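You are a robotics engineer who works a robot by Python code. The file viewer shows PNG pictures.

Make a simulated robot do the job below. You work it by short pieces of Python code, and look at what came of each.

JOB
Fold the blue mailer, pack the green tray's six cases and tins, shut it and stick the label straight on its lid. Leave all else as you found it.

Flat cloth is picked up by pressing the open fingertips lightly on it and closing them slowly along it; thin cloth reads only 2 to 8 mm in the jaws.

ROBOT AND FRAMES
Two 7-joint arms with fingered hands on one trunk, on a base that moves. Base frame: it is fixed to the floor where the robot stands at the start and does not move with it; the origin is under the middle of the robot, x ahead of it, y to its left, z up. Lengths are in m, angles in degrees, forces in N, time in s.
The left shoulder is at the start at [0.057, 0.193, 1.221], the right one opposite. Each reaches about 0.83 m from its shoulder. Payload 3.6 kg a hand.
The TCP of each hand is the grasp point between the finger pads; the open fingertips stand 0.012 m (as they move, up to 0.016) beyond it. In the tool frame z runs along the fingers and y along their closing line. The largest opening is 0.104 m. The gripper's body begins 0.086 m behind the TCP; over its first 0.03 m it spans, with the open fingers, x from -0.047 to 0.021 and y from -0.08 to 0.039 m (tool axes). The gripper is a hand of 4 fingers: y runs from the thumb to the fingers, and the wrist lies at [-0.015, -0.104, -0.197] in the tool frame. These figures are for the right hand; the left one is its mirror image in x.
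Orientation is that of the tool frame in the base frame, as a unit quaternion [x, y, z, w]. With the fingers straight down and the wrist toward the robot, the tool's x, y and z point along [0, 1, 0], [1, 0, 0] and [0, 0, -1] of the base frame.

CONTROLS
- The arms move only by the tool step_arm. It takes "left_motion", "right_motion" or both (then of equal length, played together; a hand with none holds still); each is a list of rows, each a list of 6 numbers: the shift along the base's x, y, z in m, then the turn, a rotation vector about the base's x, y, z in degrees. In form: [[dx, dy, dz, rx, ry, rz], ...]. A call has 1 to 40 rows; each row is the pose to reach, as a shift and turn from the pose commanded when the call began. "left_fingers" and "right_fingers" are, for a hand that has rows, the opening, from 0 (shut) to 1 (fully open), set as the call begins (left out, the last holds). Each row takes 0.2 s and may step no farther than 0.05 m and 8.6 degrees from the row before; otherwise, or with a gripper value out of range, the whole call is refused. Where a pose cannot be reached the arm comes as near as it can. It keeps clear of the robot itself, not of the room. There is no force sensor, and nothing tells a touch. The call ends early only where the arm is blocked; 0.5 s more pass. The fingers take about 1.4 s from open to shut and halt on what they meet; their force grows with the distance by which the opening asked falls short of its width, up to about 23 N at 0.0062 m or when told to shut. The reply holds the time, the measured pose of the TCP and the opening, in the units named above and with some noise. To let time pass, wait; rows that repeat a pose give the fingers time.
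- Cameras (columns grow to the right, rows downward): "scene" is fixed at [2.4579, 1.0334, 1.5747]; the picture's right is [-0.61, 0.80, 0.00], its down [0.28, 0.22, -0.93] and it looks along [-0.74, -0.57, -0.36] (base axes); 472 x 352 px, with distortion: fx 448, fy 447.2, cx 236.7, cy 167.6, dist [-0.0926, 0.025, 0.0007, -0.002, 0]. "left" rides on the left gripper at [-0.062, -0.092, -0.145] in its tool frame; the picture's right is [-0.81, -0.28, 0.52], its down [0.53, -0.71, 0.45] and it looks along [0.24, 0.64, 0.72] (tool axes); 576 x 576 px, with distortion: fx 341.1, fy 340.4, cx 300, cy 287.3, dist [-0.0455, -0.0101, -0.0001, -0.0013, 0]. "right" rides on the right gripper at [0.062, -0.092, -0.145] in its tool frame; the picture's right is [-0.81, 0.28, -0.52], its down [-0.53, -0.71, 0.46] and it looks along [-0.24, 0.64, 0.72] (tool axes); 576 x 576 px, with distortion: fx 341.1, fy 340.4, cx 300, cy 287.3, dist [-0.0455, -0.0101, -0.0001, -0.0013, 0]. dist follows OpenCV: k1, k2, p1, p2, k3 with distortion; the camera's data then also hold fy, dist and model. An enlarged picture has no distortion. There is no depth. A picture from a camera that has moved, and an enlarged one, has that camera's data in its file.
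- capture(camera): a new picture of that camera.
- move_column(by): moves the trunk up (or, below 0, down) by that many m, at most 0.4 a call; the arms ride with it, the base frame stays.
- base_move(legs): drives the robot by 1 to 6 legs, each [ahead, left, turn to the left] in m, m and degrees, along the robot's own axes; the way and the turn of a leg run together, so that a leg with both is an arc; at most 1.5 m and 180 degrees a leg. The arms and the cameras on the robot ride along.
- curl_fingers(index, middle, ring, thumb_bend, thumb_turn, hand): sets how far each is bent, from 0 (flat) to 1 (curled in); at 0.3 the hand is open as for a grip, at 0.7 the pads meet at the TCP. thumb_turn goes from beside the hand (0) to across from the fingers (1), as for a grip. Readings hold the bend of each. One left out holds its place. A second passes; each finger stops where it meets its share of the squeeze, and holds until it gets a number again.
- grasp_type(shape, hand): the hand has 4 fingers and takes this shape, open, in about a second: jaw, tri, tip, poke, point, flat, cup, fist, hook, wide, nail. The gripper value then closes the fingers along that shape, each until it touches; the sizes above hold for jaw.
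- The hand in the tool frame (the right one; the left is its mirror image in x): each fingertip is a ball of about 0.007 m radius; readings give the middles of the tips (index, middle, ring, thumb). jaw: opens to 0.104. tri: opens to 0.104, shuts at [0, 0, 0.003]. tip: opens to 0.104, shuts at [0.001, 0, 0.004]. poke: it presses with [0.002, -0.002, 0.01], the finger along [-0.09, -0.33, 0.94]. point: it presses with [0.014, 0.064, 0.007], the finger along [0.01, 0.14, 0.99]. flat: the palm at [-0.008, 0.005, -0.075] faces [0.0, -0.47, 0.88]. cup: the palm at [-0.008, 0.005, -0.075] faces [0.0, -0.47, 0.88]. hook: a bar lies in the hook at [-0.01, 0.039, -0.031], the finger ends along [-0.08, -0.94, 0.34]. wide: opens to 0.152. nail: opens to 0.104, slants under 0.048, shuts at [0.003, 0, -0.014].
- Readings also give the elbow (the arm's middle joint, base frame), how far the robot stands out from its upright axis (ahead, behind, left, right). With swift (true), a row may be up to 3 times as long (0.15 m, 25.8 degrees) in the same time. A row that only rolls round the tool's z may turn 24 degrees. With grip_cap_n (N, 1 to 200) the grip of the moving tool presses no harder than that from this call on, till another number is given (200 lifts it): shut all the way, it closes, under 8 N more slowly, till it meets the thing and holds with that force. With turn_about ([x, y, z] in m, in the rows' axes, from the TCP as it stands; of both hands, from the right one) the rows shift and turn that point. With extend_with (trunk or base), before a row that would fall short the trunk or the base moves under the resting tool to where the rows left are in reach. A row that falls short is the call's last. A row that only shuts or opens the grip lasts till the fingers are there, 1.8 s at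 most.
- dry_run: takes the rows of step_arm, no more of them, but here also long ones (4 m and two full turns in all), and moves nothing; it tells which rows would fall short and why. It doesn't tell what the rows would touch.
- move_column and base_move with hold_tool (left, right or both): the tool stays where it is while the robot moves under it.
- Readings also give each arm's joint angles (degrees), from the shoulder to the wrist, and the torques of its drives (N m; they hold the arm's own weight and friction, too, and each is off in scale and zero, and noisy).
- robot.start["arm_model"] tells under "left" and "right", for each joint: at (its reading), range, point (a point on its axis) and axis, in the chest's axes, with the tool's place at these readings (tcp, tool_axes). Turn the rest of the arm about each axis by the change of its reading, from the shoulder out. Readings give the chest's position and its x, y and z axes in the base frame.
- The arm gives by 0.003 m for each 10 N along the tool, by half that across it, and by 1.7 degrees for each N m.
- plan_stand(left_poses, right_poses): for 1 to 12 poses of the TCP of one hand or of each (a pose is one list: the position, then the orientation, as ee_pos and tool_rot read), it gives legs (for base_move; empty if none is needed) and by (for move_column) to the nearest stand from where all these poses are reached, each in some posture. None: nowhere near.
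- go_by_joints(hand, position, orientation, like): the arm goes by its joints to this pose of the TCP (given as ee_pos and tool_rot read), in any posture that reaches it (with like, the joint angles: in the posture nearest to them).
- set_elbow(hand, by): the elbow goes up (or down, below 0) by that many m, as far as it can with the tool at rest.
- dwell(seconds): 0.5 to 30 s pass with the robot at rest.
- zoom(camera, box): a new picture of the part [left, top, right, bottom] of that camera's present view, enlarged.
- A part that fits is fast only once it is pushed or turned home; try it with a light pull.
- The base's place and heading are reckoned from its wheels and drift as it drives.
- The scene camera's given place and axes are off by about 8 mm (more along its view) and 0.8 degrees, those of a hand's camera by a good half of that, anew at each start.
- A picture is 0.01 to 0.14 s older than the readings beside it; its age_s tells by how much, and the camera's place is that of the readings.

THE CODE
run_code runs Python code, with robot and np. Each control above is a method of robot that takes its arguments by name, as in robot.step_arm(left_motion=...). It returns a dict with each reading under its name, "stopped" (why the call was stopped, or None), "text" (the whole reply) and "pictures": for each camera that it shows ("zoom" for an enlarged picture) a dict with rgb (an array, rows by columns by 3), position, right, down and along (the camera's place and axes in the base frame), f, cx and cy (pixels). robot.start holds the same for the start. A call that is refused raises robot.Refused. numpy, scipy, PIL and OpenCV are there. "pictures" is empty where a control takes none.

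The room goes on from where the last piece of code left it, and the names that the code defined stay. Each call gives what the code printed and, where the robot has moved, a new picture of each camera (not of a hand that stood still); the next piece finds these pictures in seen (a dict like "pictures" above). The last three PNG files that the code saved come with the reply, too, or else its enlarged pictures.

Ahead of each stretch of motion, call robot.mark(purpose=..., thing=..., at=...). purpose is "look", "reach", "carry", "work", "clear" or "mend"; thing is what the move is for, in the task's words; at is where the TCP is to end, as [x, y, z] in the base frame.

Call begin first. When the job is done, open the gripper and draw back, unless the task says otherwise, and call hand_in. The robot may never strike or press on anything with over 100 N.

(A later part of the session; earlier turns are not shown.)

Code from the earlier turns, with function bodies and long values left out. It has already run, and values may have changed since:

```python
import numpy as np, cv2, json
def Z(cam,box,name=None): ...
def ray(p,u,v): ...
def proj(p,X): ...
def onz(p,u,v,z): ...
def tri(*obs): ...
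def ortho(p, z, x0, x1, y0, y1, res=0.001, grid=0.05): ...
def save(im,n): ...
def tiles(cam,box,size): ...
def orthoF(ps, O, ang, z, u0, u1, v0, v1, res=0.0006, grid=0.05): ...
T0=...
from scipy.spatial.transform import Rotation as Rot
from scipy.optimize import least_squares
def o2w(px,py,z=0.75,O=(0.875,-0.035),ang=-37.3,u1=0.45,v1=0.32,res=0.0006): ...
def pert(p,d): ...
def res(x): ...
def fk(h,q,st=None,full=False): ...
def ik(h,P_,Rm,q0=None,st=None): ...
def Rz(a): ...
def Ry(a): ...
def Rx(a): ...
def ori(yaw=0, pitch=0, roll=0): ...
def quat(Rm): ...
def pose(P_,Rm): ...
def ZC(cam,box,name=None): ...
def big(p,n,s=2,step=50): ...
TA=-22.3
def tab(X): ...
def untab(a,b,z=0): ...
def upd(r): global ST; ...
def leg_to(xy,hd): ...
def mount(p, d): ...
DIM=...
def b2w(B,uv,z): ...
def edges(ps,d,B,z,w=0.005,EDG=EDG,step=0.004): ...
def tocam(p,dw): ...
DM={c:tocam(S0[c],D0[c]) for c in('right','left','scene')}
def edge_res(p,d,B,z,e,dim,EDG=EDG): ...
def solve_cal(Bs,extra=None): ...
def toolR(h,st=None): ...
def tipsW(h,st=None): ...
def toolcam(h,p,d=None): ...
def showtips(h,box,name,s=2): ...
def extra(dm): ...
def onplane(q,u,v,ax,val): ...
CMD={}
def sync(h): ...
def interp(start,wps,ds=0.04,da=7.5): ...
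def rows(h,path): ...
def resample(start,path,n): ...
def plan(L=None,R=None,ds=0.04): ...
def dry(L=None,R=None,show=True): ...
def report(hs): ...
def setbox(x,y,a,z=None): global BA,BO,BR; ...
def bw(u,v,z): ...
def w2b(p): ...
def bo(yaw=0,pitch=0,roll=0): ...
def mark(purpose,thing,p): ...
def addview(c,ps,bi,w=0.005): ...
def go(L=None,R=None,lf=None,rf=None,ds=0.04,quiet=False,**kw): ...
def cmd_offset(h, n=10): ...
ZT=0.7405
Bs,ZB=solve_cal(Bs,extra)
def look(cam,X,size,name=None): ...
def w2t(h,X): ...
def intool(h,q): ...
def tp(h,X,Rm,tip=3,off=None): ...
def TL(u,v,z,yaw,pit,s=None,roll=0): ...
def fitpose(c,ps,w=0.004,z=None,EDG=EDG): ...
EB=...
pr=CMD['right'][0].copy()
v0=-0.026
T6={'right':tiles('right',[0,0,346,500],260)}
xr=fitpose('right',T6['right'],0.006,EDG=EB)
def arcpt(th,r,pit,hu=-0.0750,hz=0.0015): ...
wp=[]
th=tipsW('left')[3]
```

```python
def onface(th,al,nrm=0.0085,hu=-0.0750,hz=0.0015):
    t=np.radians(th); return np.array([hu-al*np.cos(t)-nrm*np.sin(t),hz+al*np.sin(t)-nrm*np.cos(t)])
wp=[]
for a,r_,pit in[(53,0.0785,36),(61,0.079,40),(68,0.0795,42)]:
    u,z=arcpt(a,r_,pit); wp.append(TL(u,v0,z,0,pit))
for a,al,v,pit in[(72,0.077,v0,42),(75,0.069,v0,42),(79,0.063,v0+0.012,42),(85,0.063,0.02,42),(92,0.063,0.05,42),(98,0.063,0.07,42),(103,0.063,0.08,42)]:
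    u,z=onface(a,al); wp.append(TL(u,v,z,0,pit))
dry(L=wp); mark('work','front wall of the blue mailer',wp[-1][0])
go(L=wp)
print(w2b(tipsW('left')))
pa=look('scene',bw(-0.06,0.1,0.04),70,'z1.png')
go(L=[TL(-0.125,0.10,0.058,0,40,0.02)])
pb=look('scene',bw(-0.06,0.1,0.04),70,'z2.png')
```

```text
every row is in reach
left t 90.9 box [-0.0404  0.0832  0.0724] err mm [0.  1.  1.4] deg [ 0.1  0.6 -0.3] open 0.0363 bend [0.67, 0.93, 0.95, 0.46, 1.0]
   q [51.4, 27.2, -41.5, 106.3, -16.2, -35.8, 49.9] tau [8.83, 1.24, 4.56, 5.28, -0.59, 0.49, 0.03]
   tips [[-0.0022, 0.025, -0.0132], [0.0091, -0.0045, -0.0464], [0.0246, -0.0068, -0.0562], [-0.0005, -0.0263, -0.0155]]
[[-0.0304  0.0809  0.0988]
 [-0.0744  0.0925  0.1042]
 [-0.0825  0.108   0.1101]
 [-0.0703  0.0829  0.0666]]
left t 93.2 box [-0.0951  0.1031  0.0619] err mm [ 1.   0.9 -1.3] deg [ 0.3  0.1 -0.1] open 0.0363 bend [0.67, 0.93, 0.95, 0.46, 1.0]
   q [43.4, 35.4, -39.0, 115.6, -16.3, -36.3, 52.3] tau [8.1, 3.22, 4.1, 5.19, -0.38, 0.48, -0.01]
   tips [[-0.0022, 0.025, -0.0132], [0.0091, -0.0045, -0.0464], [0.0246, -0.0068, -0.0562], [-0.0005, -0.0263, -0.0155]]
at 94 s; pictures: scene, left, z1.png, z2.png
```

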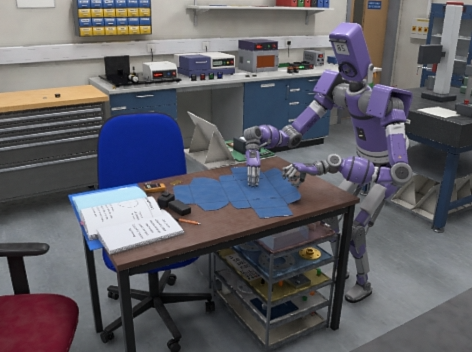

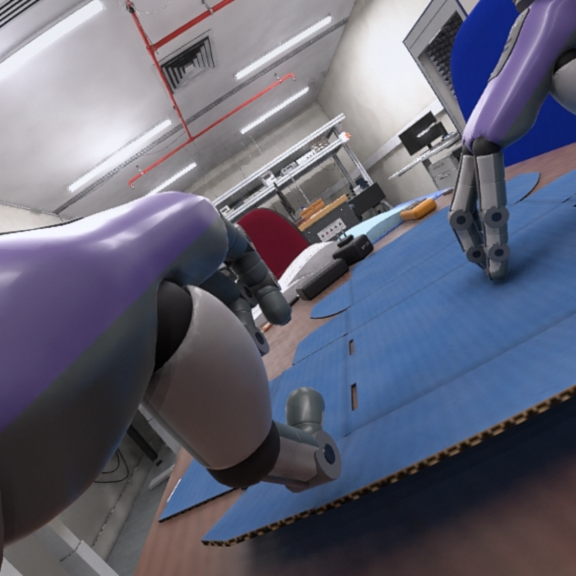

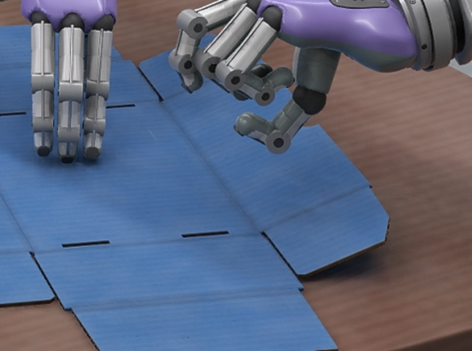

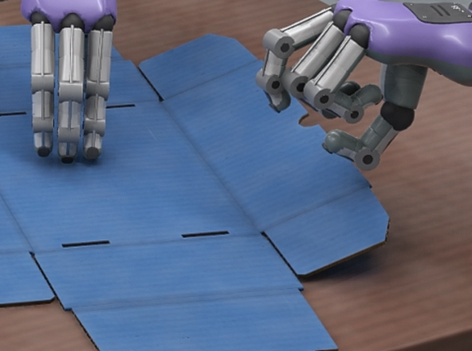

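```python
# scene camera in the present odometry frame
es=edges(T0['scene'],DM['scene'],np.array([0.8825,-0.0384,np.radians(-37.226)]),0.748,w=0.005)
print(len(es))
def f(d):
    r=edge_res(T0['scene'][0],d,Bs[1],ZB,es,DIM)/0.001
    return np.r_[r/(1+r*r/2)**0.25,d[:3]/np.array([0.008,0.008,0.015]),d[3:]/np.radians(0.8),(proj(mount(pb,d),tipsW('left')[3])[0]-[333,142])/3,(proj(mount(pb,d),tipsW('right')[0])[0]-[92,147])/3]
s_=least_squares(f,DM['scene'],x_scale=0.001); print(s_.cost,s_.x,s_.fun[-4:]); DM['scene']=s_.x
TH=0.003; HU=0.0757; HV=0.1183; H=0.082
def mirror(P_,su=1,sv=1): return [(su*a,sv*b) for a,b in P_]
PAN={}
def addp(n,par,poly,hp,ax): PAN[n]=dict(par=par,poly=np.array(poly),hp=np.array([hp[0],hp[1],TH/2]),ax=np.array([ax[0],ax[1],0.]))
addp('base',None,[(-HU,-HV),(-HU,HV),(HU,HV),(HU,-HV)],(0,0),(1,0))
addp('front','base',[(-HU,-0.1153),(-HU,0.1153),(-0.1577,0.1153),(-0.1577,0.011),(-0.148,0),(-0.1577,-0.011),(-0.1577,-0.1153)],(-HU,0),(0,1))
addp('back','base',[(HU,-0.1153),(HU,0.1153),(0.157,0.1153),(0.157,-0.1153)],(HU,0),(0,-1))
addp('lid','back',[(0.157,-0.1075),(0.157,0.1075),(0.3065,0.1075),(0.3065,-0.1075)],(0.157,0),(0,-1))
addp('tuck','lid',[(0.3065,-0.1027),(0.3065,0.1027),(0.365,0.1027),(0.378,0.097),(0.383,0.084),(0.383,-0.084),(0.378,-0.097),(0.365,-0.1027)],(0.3065,0),(0,-1))
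for nm,s in(('L',1),('R',-1)):
    ear=[(0.079,0.1153),(0.079,0.184),(0.083,0.1878),(0.140,0.1878),(0.152,0.163),(0.1552,0.1153)]
    addp('ef'+nm,'front',mirror(ear,-1,s),(0,s*0.1153),(s,0)); addp('eb'+nm,'back',mirror(ear,1,s),(0,s*0.1153),(s,0))
    addp('ow'+nm,'base',mirror([(-0.078,HV),(0.078,HV),(0.078,0.2005),(-0.078,0.2005)],1,s),(0,s*HV),(s,0))
    addp('st'+nm,'ow'+nm,mirror([(-0.0735,0.2005),(0.0735,0.2005),(0.0735,0.2068),(-0.0735,0.2068)],1,s),(0,s*0.2005),(s,0))
    addp('iw'+nm,'st'+nm,mirror([(-0.0735,0.2068),(0.0735,0.2068),(0.0712,0.2857),(-0.0712,0.2857)],1,s),(0,s*0.2068),(s,0))
    addp('df'+nm,'lid',mirror([(0.159,0.1075),(0.163,0.122),(0.176,0.143),(0.197,0.163),(0.222,0.1794),(0.275,0.1794),(0.301,0.1075)],1,s),(0,s*0.1075),(s,0))
ANG={k:0. for k in PAN}
def ptf(n,A):
    p=PAN[n]
    if p['par'] is None: return np.eye(3),np.zeros(3)
    R_,t=ptf(p['par'],A); Ri=Rot.from_rotvec(p['ax']*np.radians(A.get(n,0))).as_matrix()
    return R_@Ri,R_@(p['hp']-Ri@p['hp'])+t
def ppt(n,uv,A=None,z=TH):
    R_,t=ptf(n,A or ANG); uv=np.atleast_2d(uv); return np.c_[uv,np.full(len(uv),z)]@R_.T+t
def overlay(p,cam,name,A=None,s=2,only=None,gam=0.8):
    q=mount(p,DM[cam]); im=cv2.resize(p['rgb'],None,fx=s,fy=s,interpolation=cv2.INTER_CUBIC); im=np.clip((im/255.)**gam*255,0,255).astype(np.uint8)
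    for n in(only or PAN):
        X=ppt(n,PAN[n]['poly'],A)@BR.T+BO
        for a,b in zip(X,np.roll(X,-1,0)):
            L_=a+(b-a)*np.linspace(0,1,max(2,int(np.linalg.norm(b-a)/0.004)))[:,None]
            d=L_-q['position']; ok=(d@q['along'])/np.linalg.norm(d,axis=1)>0.55
            for c in proj(q,L_[ok]) if ok.any() else []: cv2.circle(im,(int((c[0]+.5)*s),int((c[1]+.5)*s)),1,(255,255,0),-1)
    save(im,name)
def fitang(obs,names,pose=False):
    # obs: (pic, cam, panel, (u,v), (px,py))
    def g(x):
        A=dict(ANG); A.update(zip(names,x)); o=BO+(BR@np.r_[x[-3:-1]/1000,0] if pose else 0); R_=Rz(BA+(x[-1] if pose else 0))
        return np.concatenate([proj(mount(p,DM[c]),ppt(n,uv,A)@R_.T+o)[0]-px for p,c,n,uv,px in obs])
    s=least_squares(g,[ANG[n] for n in names]+([0,0,0] if pose else [])); ANG.update(zip(names,s.x))
    if pose: setbox(*bw(s.x[-3]/1000,s.x[-2]/1000,0)[:2],BA+s.x[-1])
    print(dict(zip(names,np.round(s.x,1))),np.round(s.x[len(names):],1),'res',np.round(s.fun,1))
ANG['front']=20
fitang([(pb,'scene','efL',(-0.140,0.1878),(386,239)),(pb,'scene','efR',(-0.140,-0.1878),(205,33)),(pb,'scene','owL',(-0.078,0.2005),(302,289)),(pb,'scene','owL',(0.078,0.2005),(62,308)),(pb,'scene','base',(-0.0406,0.112),(205,234.5)),(pb,'scene','base',(0.0406,0.112),(86,244))],['front'],True)
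overlay(pb,'scene','z1.png'); overlay(seen['left'],'left','z2.png',s=1)
```

```text
37
1.7498876711432545 [ 0.0016 -0.0009  0.0051 -0.0013 -0.0025 -0.0165] [ 0.0516 -0.4126 -0.7726  0.8736]
{'front': np.float64(20.0)} [ 6.   3.4 -0.1] res [-2.4  1.   1.2 -0.6  0.7 -1.7  2.6  1.  -0.9 -0.1 -1.1  0.7]
at 94 s; pictures: z1.png, z2.png
```

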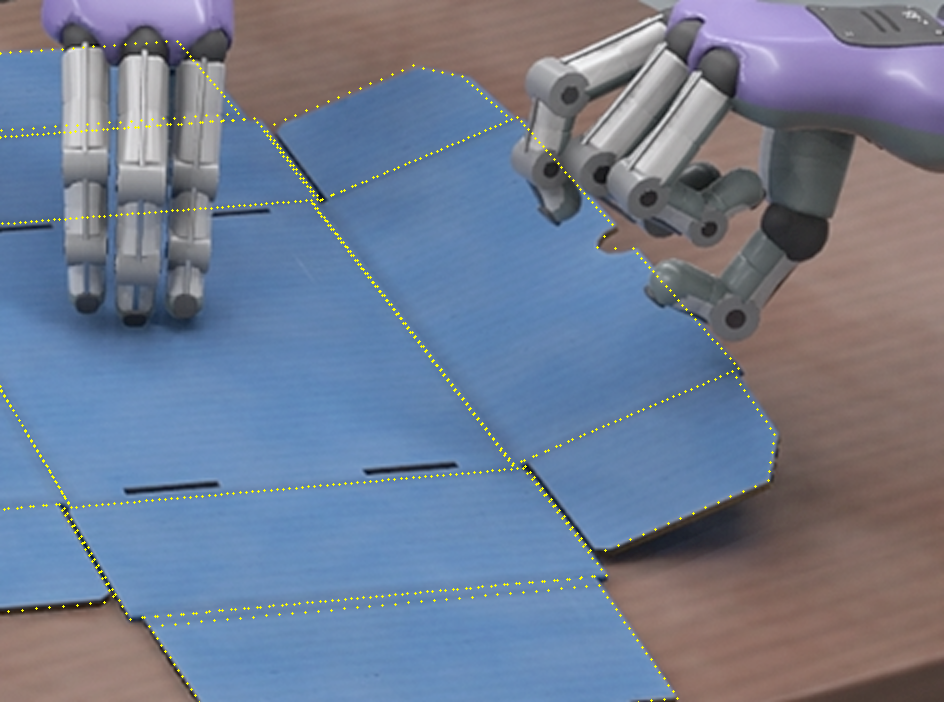

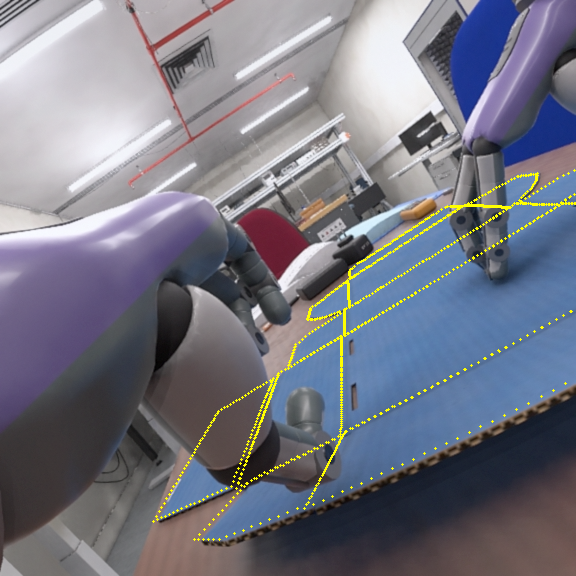

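```python
T6={'right':tiles('right',[0,0,346,500],200)}
xr=fitpose('right',T6['right'],0.008,EDG=EB); setbox(xr[0],xr[1],np.degrees(xr[2]))
v0=0.075
wp=[TL(-0.168,v0+0.01,0.052,0,33),TL(-0.172,v0,0.022,0,24),TL(-0.160,v0,0.0155,0,22),TL(-0.146,v0,0.0155,0,22,0.008)]
for a,al,pit in[(28,0.070,26),(38,0.068,31),(50,0.065,36),(63,0.062,40),(76,0.06,42),(89,0.06,42),(102,0.06,42),(110,0.06,42),(115,0.06,42)]:
    u,z=onface(a,al,hu=-HU); wp.append(TL(u,v0,z,0,pit))
dry(L=wp); mark('mend','front wall of the blue mailer',wp[-1][0])
go(L=wp)
print(w2b(tipsW('left')))
pa=look('scene',bw(-0.06,0.1,0.04),70); ANG['front']=115; overlay(pa,'scene','z1.png')
```

```text
right 33 shift [-1.  -4.5  3.3] turn -0.42 rms 0.26
every row is in reach
left t 102.7 box [-0.0314  0.0775  0.0665] err mm [-2.1  0.3  0.8] deg [ 0.3  0.2 -0.2] open 0.0369 bend [0.67, 0.93, 0.95, 0.47, 1.0]
   q [53.2, 24.8, -42.3, 102.0, -17.0, -33.6, 50.0] tau [10.76, 0.18, 4.16, 5.79, -0.37, 0.92, 0.11]
   tips [[-0.0022, 0.025, -0.0132], [0.0091, -0.0045, -0.0464], [0.0246, -0.0068, -0.0562], [-0.0007, -0.0256, -0.0164]]
[[-0.0216  0.0751  0.093 ]
 [-0.0657  0.0865  0.0981]
 [-0.0739  0.102   0.104 ]
 [-0.0614  0.0769  0.0616]]
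at 104 s; pictures: scene, left, z1.png
```

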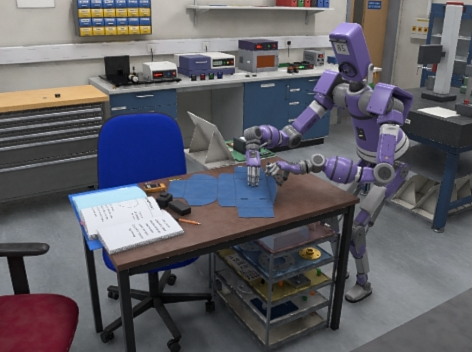

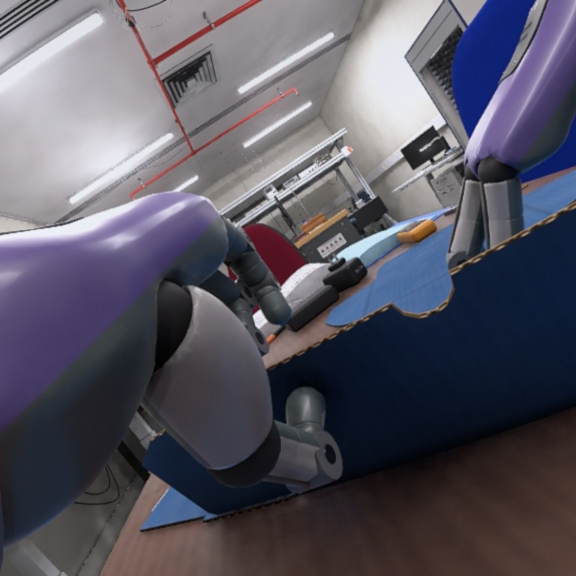

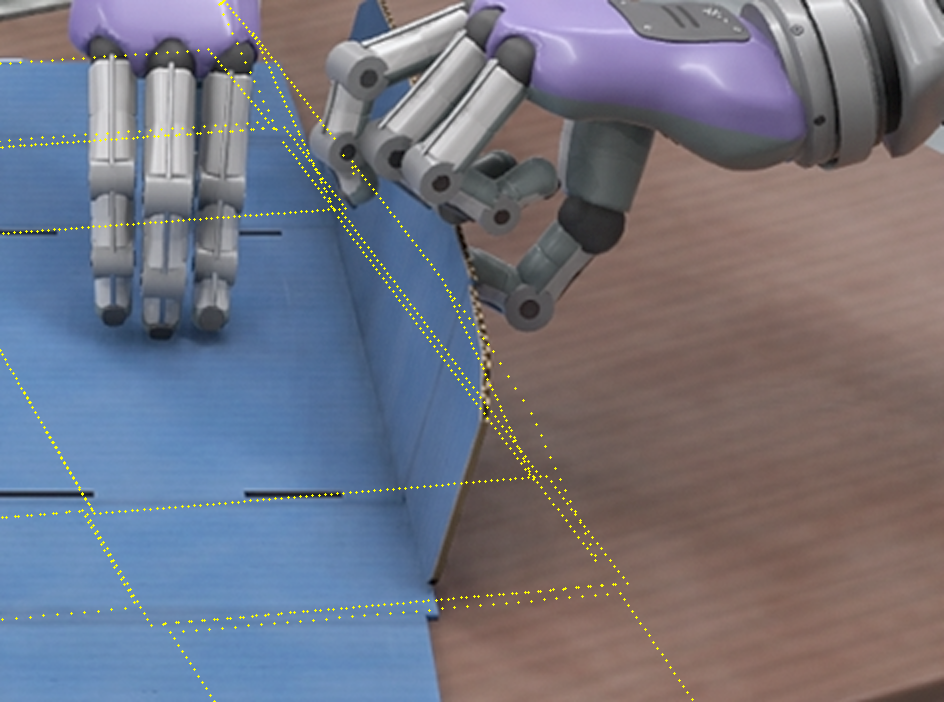

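```python
ps=Z('scene',[135,165,225,232],'z1.png')
T7={'scene':tiles('scene',[135,158,310,230],79)}
save(orthoF([mount(p,DM['scene']) for p in T7['scene']],Bs[1][:2],np.degrees(Bs[1][2]),ZB,-0.25,0.55,-0.35,0.35,0.0008),'z2.png')
save(orthoF([mount(p,DM['scene']) for p in T0['scene']],Bs[1][:2],np.degrees(Bs[1][2]),ZB,-0.25,0.55,-0.35,0.35,0.0008),'z3.png')
```

```text
at 108 s; pictures: z1.png, z2.png, z3.png
```

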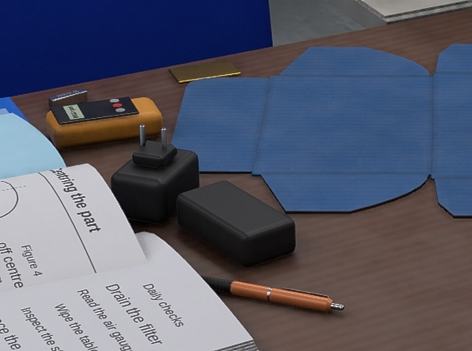

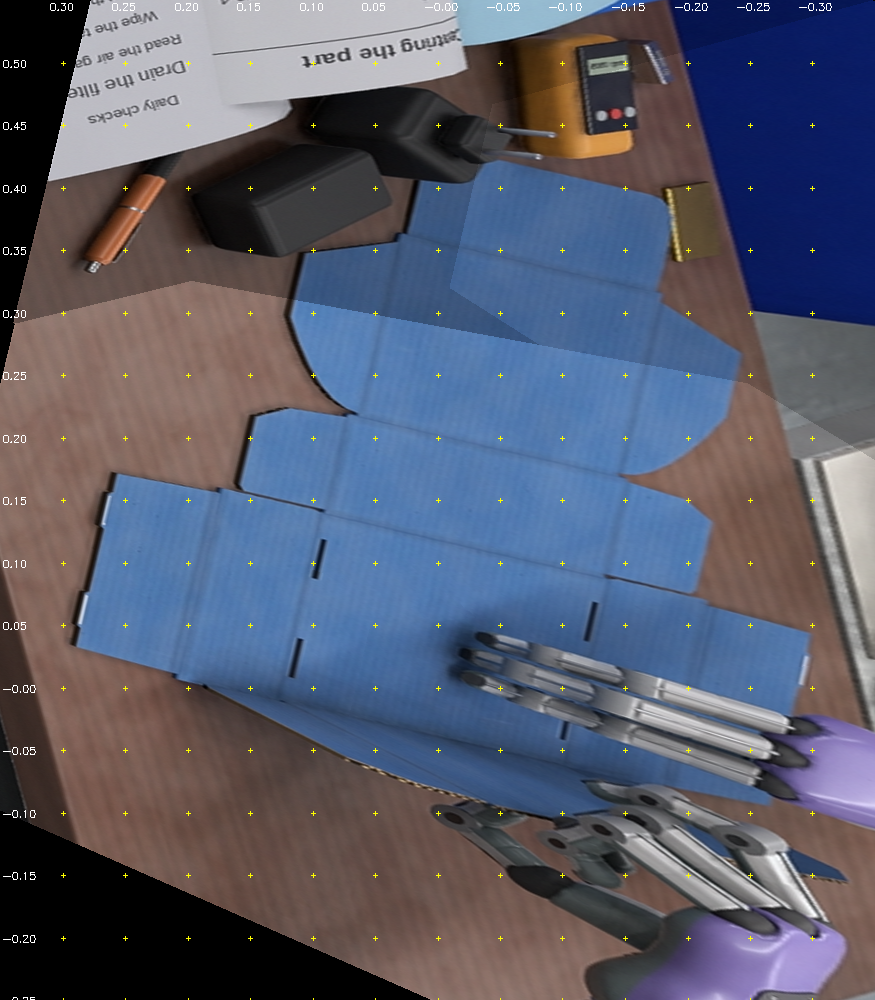

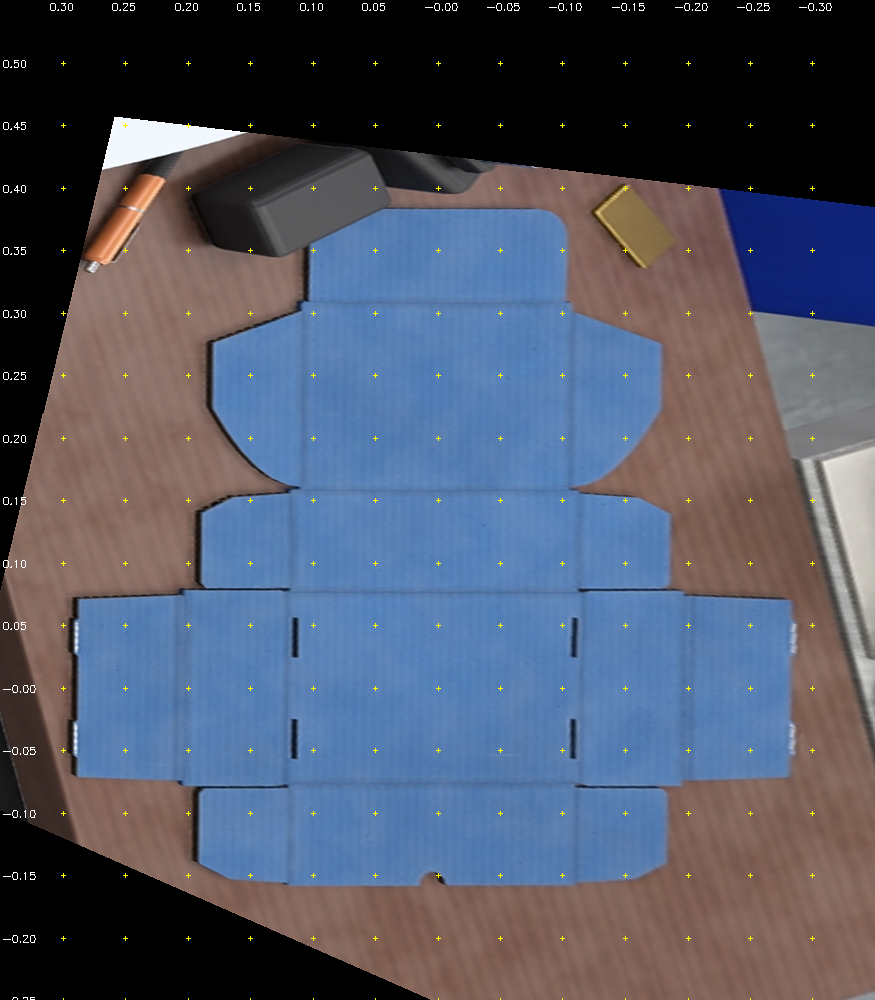

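```python
BRASS0=None
B1=(Bs[1][0],Bs[1][1],np.degrees(Bs[1][2]))
def f1(u,v,z=0): return np.array([B1[0],B1[1],ZT])+Rz(B1[2])@np.array([u,v,z])
setbox(*f1(0.036,-0.012)[:2],B1[2]-13.5)
T6={'right':tiles('right',[0,0,346,576],200)}
save(orthoF([mount(p,DM['right']) for p in T6['right']],BO,BA,ZB,-0.12,0.15,-0.22,0.3,0.0006),'z2.png')
xr=fitpose('right',T6['right'],0.010,EDG=EB); setbox(xr[0],xr[1],np.degrees(xr[2]))
ANG['front']=80
overlay(pa,'scene','z1.png'); overlay(robot.capture(camera='right')['pictures']['right'],'right','z3.png')
print(w2b(tipsW('left')),w2b(tipsW('right'))); report(['right'])
```

```text
right 19 shift [20.4  3.   5.2] turn 0.63 rms 0.26
[[-0.0818  0.0719  0.093 ]
 [-0.1272  0.075   0.0981]
 [-0.1381  0.0887  0.104 ]
 [-0.1213  0.0663  0.0616]] [[-0.042  -0.0154  0.0099]
 [-0.0249 -0.0161  0.0099]
 [-0.0069 -0.017   0.014 ]
 [-0.0425 -0.1321  0.0095]]
right t 102.7 box [-0.0381 -0.0749  0.0121] err mm [2.3 2.2 7.3] deg [ 0.4 -0.5 -0.1] open 0.0939 bend [0.3, 0.3, 0.3, 0.38, 0.97]
   q [65.6, 16.4, -17.0, 79.3, 50.4, -79.9, -43.6] tau [8.46, 1.84, 0.5, 2.07, -0.1, -0.75, -0.08]
   tips [[0.0063, 0.0592, 0.0036], [-0.0109, 0.0592, 0.0037], [-0.0289, 0.0591, -0.0002], [0.0022, -0.0574, 0.0012]]
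at 115 s; pictures: z2.png, z1.png, z3.png
```

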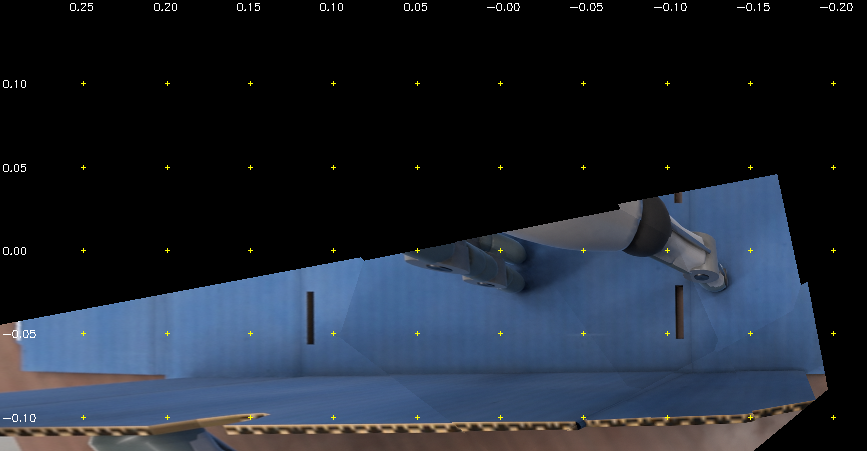

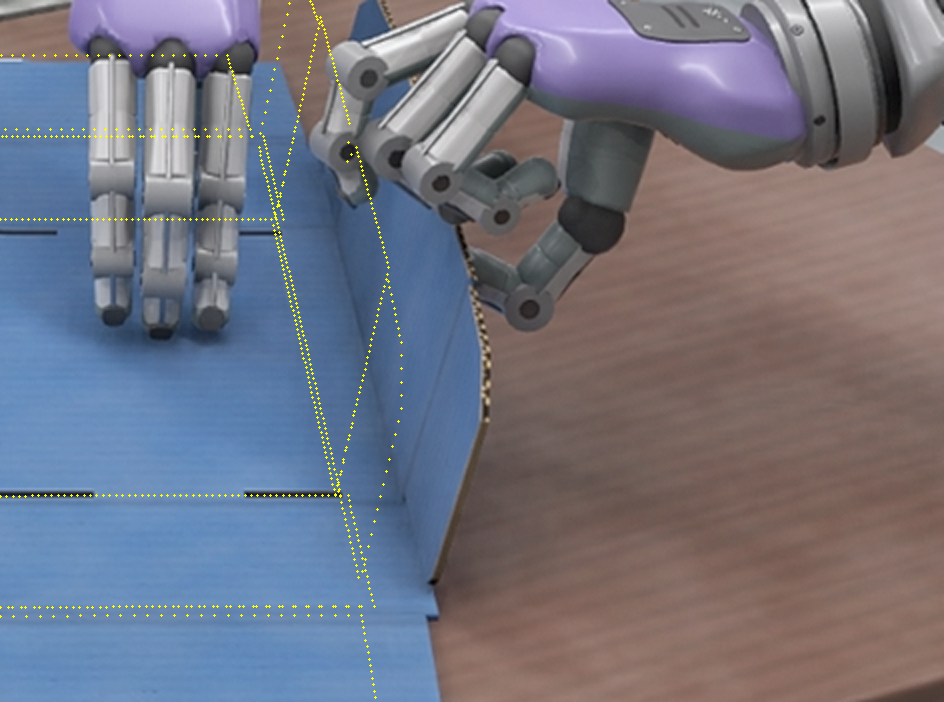

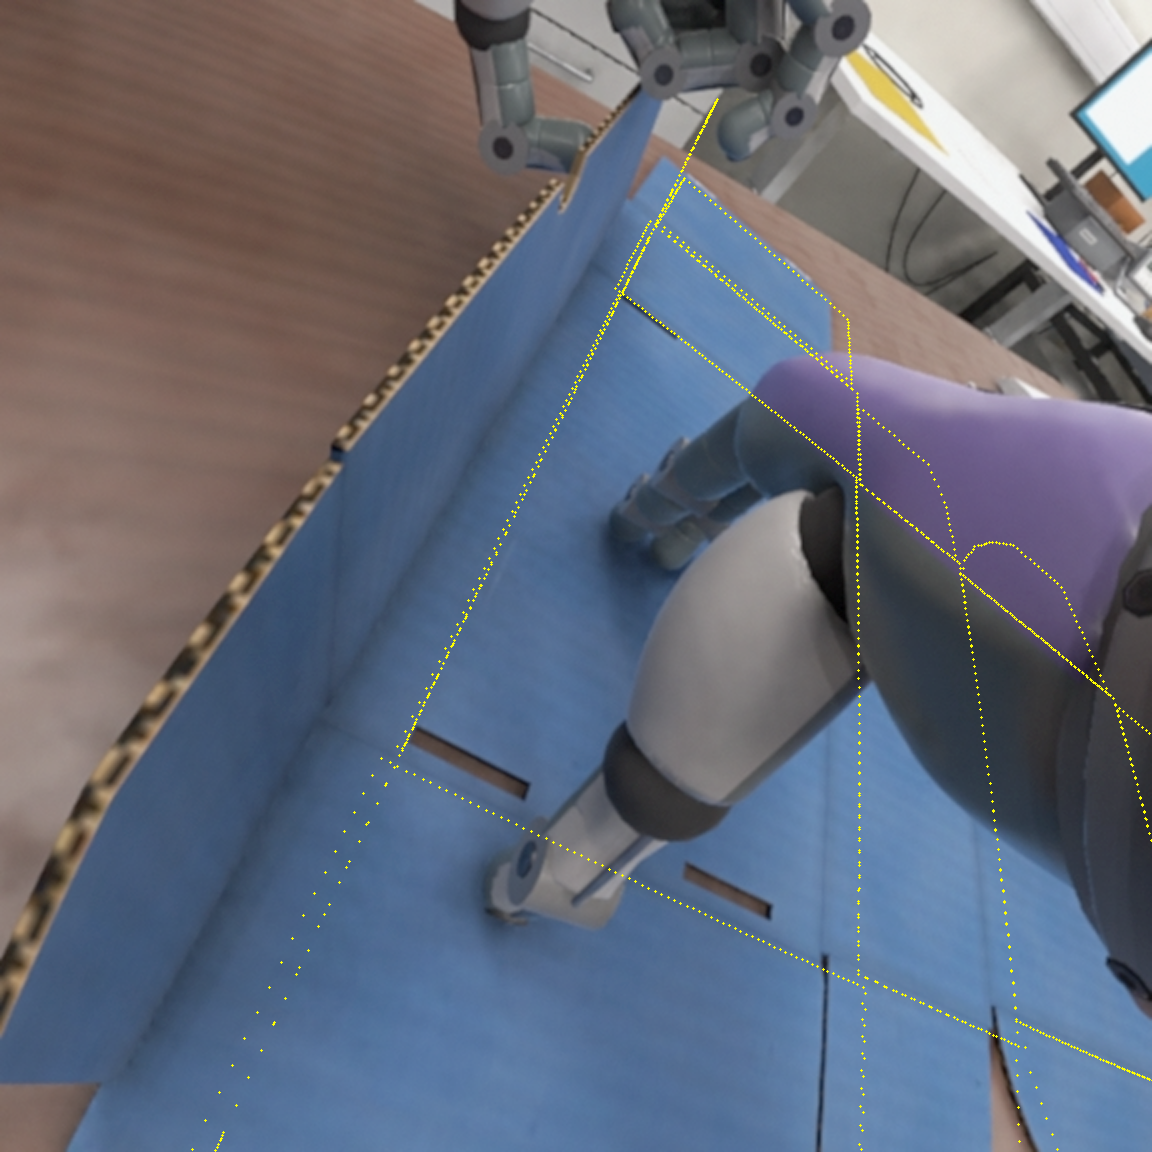

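```python
pr_=robot.capture(camera='right')['pictures']['right']
fitang([(pr_,'right','base',(-0.0406,-0.112),(235.3,381.2)),(pr_,'right','base',(0.0406,-0.112),(363.5,445)),(pr_,'right','base',(-0.0406,0.112),(325,158.3)),(pr_,'right','front',(-0.1577,-0.1153),(171,227)),(pr_,'right','base',(0.078,-0.118),(412.5,477.5)),(pr_,'right','iwL',(-0.0712,0.2857),(331.5,78))],['front'],True)
overlay(pa,'scene','z1.png'); overlay(pr_,'right','z3.png')
print(w2b(tipsW('left')),w2b(tipsW('right')),BO,BA,tab(BO))
```

```text
{'front': np.float64(74.9)} [-17.3   2.9   0.3] res [ 1.   0.6  0.4 -0.2 -1.2  1.   0.4 -1.  -1.3  1.  -1.3  0.4]
[[-0.0641  0.0693  0.093 ]
 [-0.1095  0.0727  0.0981]
 [-0.1204  0.0865  0.104 ]
 [-0.1036  0.064   0.0616]] [[-0.0248 -0.0182  0.0099]
 [-0.0076 -0.019   0.0099]
 [ 0.0103 -0.02    0.014 ]
 [-0.0259 -0.1349  0.0095]] [ 0.9045 -0.0683  0.7405] -49.7917463261657 [0.37   0.3114 0.7405]
at 117 s; pictures: z1.png, z3.png
```

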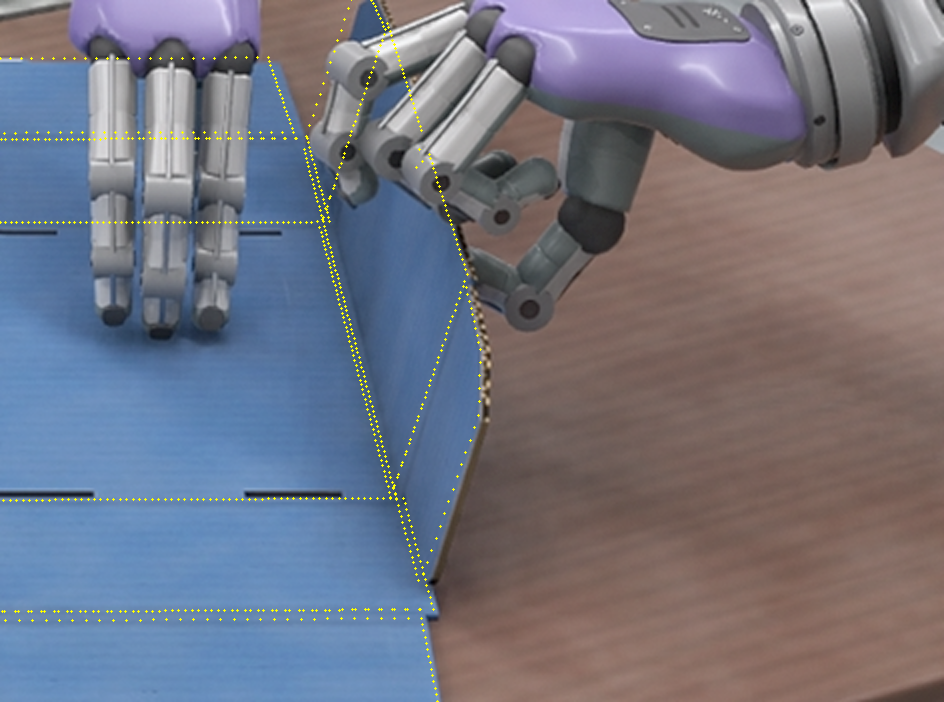

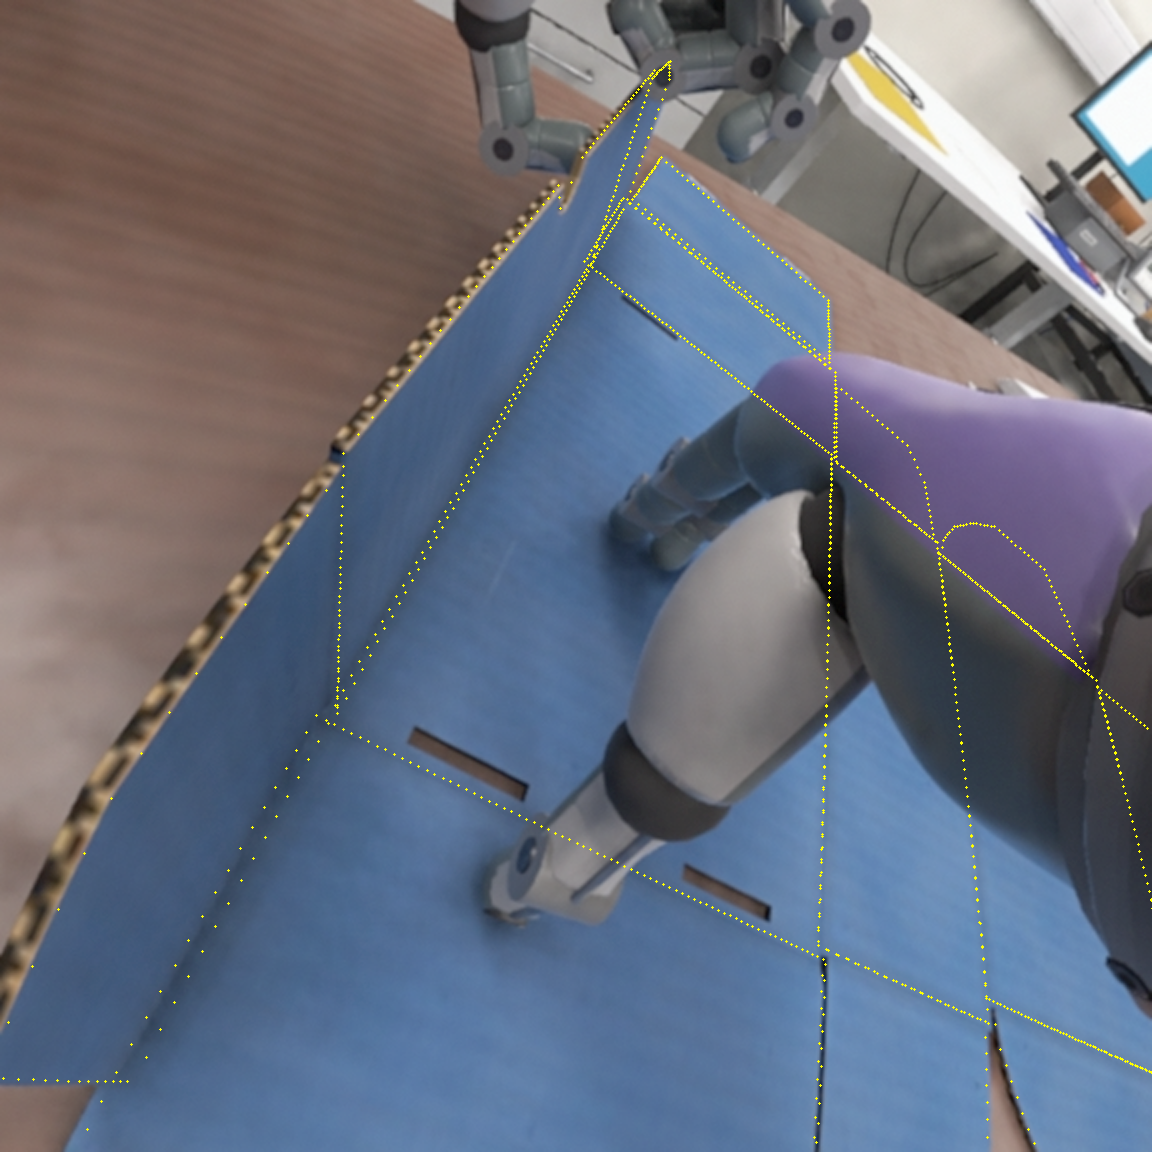

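```python
mark('reach','front wall of the blue mailer',bw(-0.11,0.05,0.05))
r=upd(robot.grasp_type(shape='jaw',hand='left')); report(['left']); print(w2b(tipsW('left')))
pr_=robot.capture(camera='right')['pictures']['right']; pa=look('scene',bw(-0.08,0.05,0.04),70)
ANG['front']=45; overlay(pa,'scene','z1.png'); overlay(pr_,'right','z3.png')
```

```text
left t 118.0 box [-0.0739  0.0695  0.0669] err mm [-1.8 -0.5  1.2] deg [ 0.3  0.2 -0.2] open 0.0932 bend [0.32, 0.34, 0.36, 0.34, 0.99]
   q [53.3, 24.6, -42.3, 101.8, -17.1, -33.6, 50.0] tau [9.7, 0.66, 4.62, 5.17, -0.51, 0.77, 0.12]
   tips [[-0.0059, 0.0574, 0.0027], [0.0111, 0.0545, 0.0039], [0.0276, 0.0506, 0.0015], [0.0003, -0.0578, 0.0019]]
[[-0.0289  0.0713  0.1031]
 [-0.0332  0.0878  0.1004]
 [-0.0406  0.1033  0.0997]
 [-0.1151  0.0627  0.0269]]
at 119 s; pictures: scene, left, z1.png, z3.png
```

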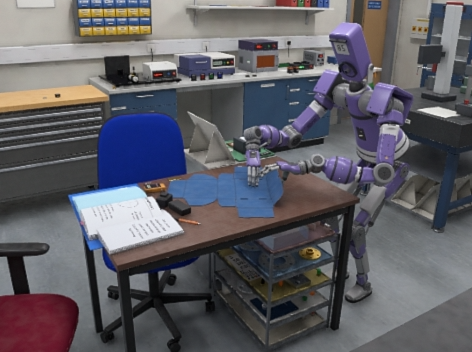

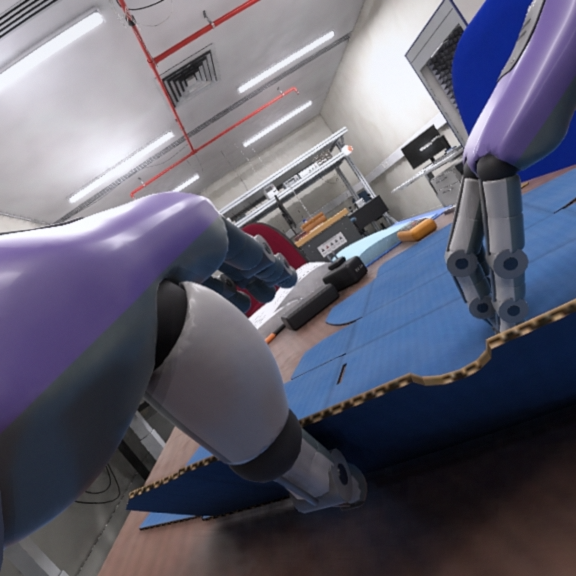

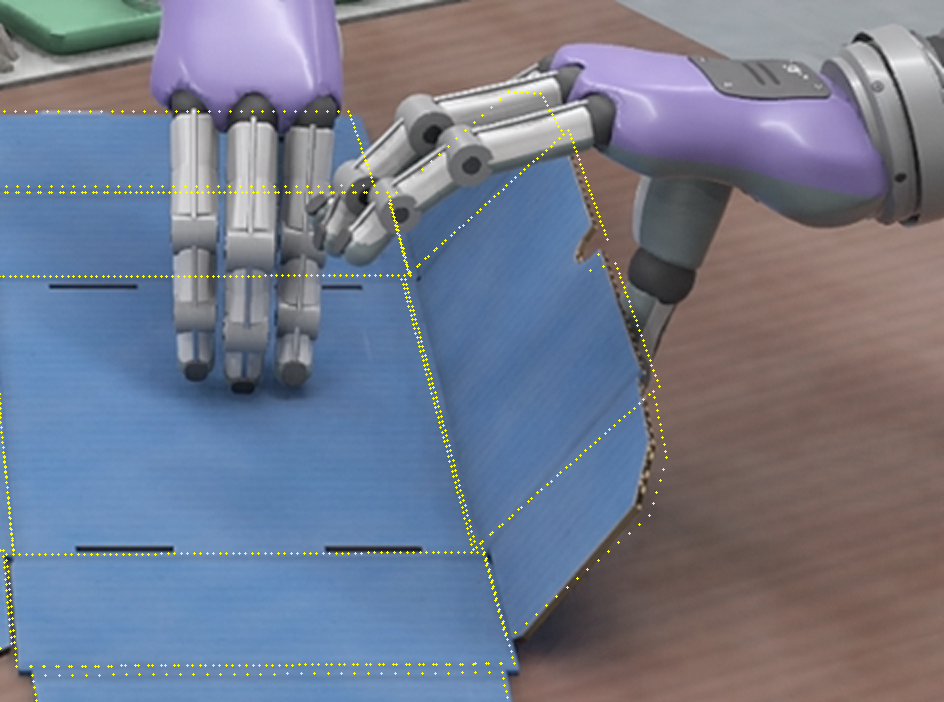

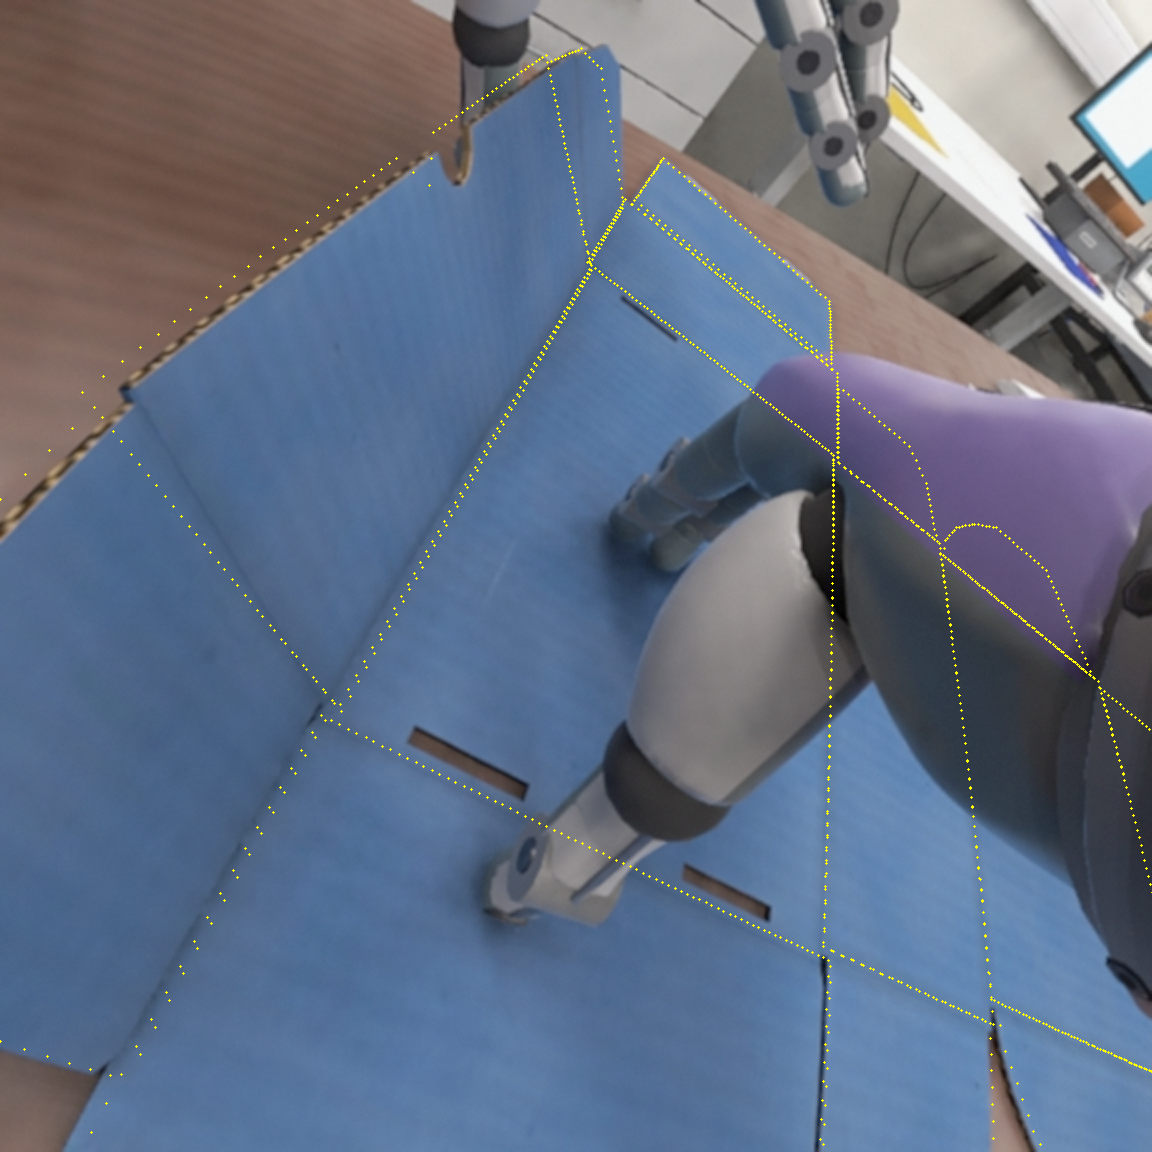

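```python
ANG['front']=49
ODO=np.array([-0.0058,0.0002,0])
def tb(a,b,z=0): return untab(a,b,ZT+z)+ODO
def tab2(X): return tab(np.array(X)-ODO)-[0,0,ZT]
print('now',tab2(BO),BA-TA)
OBS={'brass':f1(0.374,-0.203),'brassc':f1(0.345,-0.19),'brassd':f1(0.40,-0.185),'charger':f1(0.41,0.055),'brick1':f1(0.35,0.16),'brick2':f1(0.385,0.09),'pen':f1(0.335,0.28)}
Bnow=(BO.copy(),BA); t0=tab2(BO); ph0=BA-TA
def dragpose(s):
    # s 0..1
    key=np.array([[0,t0[0],t0[1],ph0],[0.12,t0[0]-0.036,t0[1]+0.019,ph0],[0.3,t0[0]-0.085,t0[1]+0.042,ph0+8],[0.55,0.24,0.385,ph0+30],[0.8,0.212,0.42,ph0+57],[1,0.20,0.44,45]])
    from scipy.interpolate import PchipInterpolator
    a,b,ph=PchipInterpolator(key[:,0],key[:,1:])(s); return tb(a,b),TA+ph
from matplotlib.path import Path
```

```text
now [0.3755 0.3134 0.    ] -27.4917463261657
Traceback (most recent call last):
  File "code48", line 14, in <module>
    from matplotlib.path import Path
ModuleNotFoundError: No module named 'matplotlib'
at 119 s; pictures: none, as the robot has not moved
```

```python
def clear_of(X):
    p=w2b(X)[:2]; return -max(cv2.pointPolygonTest((ppt(n,PAN[n]['poly'])[:,:2]*1000).astype(np.float32),(float(p[0]*1000),float(p[1]*1000)),True) for n in PAN)
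for s in np.linspace(0,1,11):
    o,a=dragpose(s); setbox(o[0],o[1],a); print(round(s,1),{k:round(clear_of(X)) for k,X in OBS.items()})
# right-hand grip and drag
Rw=[]
for s in np.linspace(0,1,6):
    o,a=dragpose(s); setbox(o[0],o[1],a); Rw.append((bw(-0.116,-0.035,0.047),bo(0,36)))
Rw+=[(bw(-0.1,0.0,0.11),bo(0,20)),(bw(-0.015,0.05,0.06),bo(0,5)),(bw(-0.015,0.05,0.012),bo(0,5))]
FT=np.array([0.003,0.106,-0.02])
def lidpose(th,r,v,yaw=-80,roll0=-180,rollk=1.0,nrm=0.009):
    t=np.radians(th); X=bw(HU+r*np.cos(t)+nrm*np.sin(t),v,0.0015+r*np.sin(t)-nrm*np.cos(t))
    Rm=BR@Ry(-th*rollk)@ori(yaw,28,roll0)
    return (X-Rm@FT,Rm)
for roll0,k in((-180,1),(-150,0.7),(-120,0.45),(-90,0.2)):
    print('roll',roll0); q=None
    for th in(0,30,60,90,117):
        w=lidpose(th,0.135,0.10,-80,roll0,k); q,e,an=ik('left',*w,q if q is not None else [30,30,0,60,-40,-10,-40]); print(th,np.round(q),round(e,1),round(an,1),'wrist',tab2(w[0]+w[1]@np.array([0.015,-0.104,-0.197])))
setbox(Bnow[0][0],Bnow[0][1],Bnow[1])
dry(R=[(bw(-0.03,-0.07,0.11),bo(75,5)),(bw(-0.09,-0.05,0.11),bo(20,25))]+Rw,L=[(bw(-0.14,0.12,0.12),bo(10,40)),(bw(-0.12,0.25,0.14),bo(10,30))])
```

```text
0.0 {'brass': 16, 'brassc': 10, 'brassd': 10, 'charger': 38, 'brick1': 51, 'brick2': 35, 'pen': 165}
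0.1 {'brass': 33, 'brassc': 12, 'brassd': 43, 'charger': 41, 'brick1': 57, 'brick2': 67, 'pen': 165}
0.2 {'brass': 64, 'brassc': 36, 'brassd': 74, 'charger': 50, 'brick1': 76, 'brick2': 58, 'pen': 157}
0.3 {'brass': 105, 'brassc': 80, 'brassd': 109, 'charger': 75, 'brick1': 81, 'brick2': 54, 'pen': 149}
0.4 {'brass': 158, 'brassc': 134, 'brassd': 157, 'charger': 106, 'brick1': 61, 'brick2': 83, 'pen': 151}
0.5 {'brass': 200, 'brassc': 169, 'brassd': 214, 'charger': 121, 'brick1': 86, 'brick2': 105, 'pen': 118}
0.6 {'brass': 243, 'brassc': 214, 'brassd': 250, 'charger': 145, 'brick1': 98, 'brick2': 116, 'pen': 130}
0.7 {'brass': 292, 'brassc': 261, 'brassd': 310, 'charger': 212, 'brick1': 116, 'brick2': 172, 'pen': 137}
0.8 {'brass': 287, 'brassc': 255, 'brassd': 306, 'charger': 242, 'brick1': 178, 'brick2': 210, 'pen': 146}
0.9 {'brass': 298, 'brassc': 267, 'brassd': 313, 'charger': 282, 'brick1': 196, 'brick2': 245, 'pen': 186}
1.0 {'brass': 315, 'brassc': 283, 'brassd': 328, 'charger': 296, 'brick1': 226, 'brick2': 283, 'pen': 213}
roll -180
0 [  35.   21.   15.   51.  -33.   81. -126.] 0.0 0.0 wrist [ 0.0514  0.8039 -0.0652]
30 [  34.   23.   17.   61.  -39.   87. -145.] 0.0 0.0 wrist [ 0.0678  0.8202 -0.018 ]
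60 [  29.   24.   20.   77.  -46.   90. -163.] 0.0 0.0 wrist [0.0652 0.8177 0.0345]
90 [  35.    3.   44.   94.  -77.  113. -170.] 5.2 0.8 wrist [0.0445 0.7969 0.0781]
117 [  30.    2.   41.  120.  -83.  113. -170.] 70.9 10.8 wrist [0.0147 0.7672 0.1   ]
roll -150
0 [  42.   26.    9.   39.  -39.   93. -155.] 0.0 0.0 wrist [ 0.0689  0.8288 -0.0635]
30 [  34.   28.   13.   62.  -42.   88. -163.] 0.0 0.0 wrist [ 0.0748  0.8347 -0.0012]
60 [  27.   24.   21.   82.  -52.   87. -170.] 0.0 0.0 wrist [0.0583 0.8183 0.0533]
90 [  35.   -2.   48.  100.  -81.  113. -170.] 7.1 1.1 wrist [0.0261 0.786  0.0857]
117 [  29.   -4.   45.  120.  -84.  113. -170.] 59.8 9.2 wrist [-0.0078  0.7522  0.0898]
roll -120
0 [  49.   13.   49.   47.  -90.  109. -170.] 11.8 1.7 wrist [ 0.0835  0.8497 -0.0467]
30 [  48.    9.   51.   65.  -90.  111. -170.] 1.6 0.2 wrist [0.0805 0.8467 0.0223]
60 [  42.    3.   51.   87.  -88.  113. -170.] 0.0 0.0 wrist [0.0542 0.8204 0.0774]
90 [  35.   -4.   50.  109.  -87.  113. -170.] 17.6 2.8 wrist [0.013  0.7792 0.1045]
117 [  28.   -7.   47.  124.  -88.  113. -170.] 55.4 8.6 wrist [-0.0266  0.7396  0.0994]
roll -90
0 [  65.   52.  -83.   43. -162.  -81.  -51.] 0.0 0.0 wrist [ 0.0914  0.861  -0.0195]
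30 [  68.   67.  -82.   70. -162.  -67.  -57.] 0.0 0.0 wrist [0.0827 0.8522 0.0503]
60 [  67.   79.  -81.   93. -160.  -55.  -65.] 0.0 0.0 wrist [0.0508 0.8204 0.1043]
90 [  64.   86.  -82.  111. -154.  -45.  -82.] 0.0 0.0 wrist [0.0046 0.7741 0.1282]
117 [  58.   86.  -84.  120. -145.  -39. -103.] 0.0 0.0 wrist [-0.0389  0.7306  0.1189]
every row is in reach
at 122 s; pictures: scene
```

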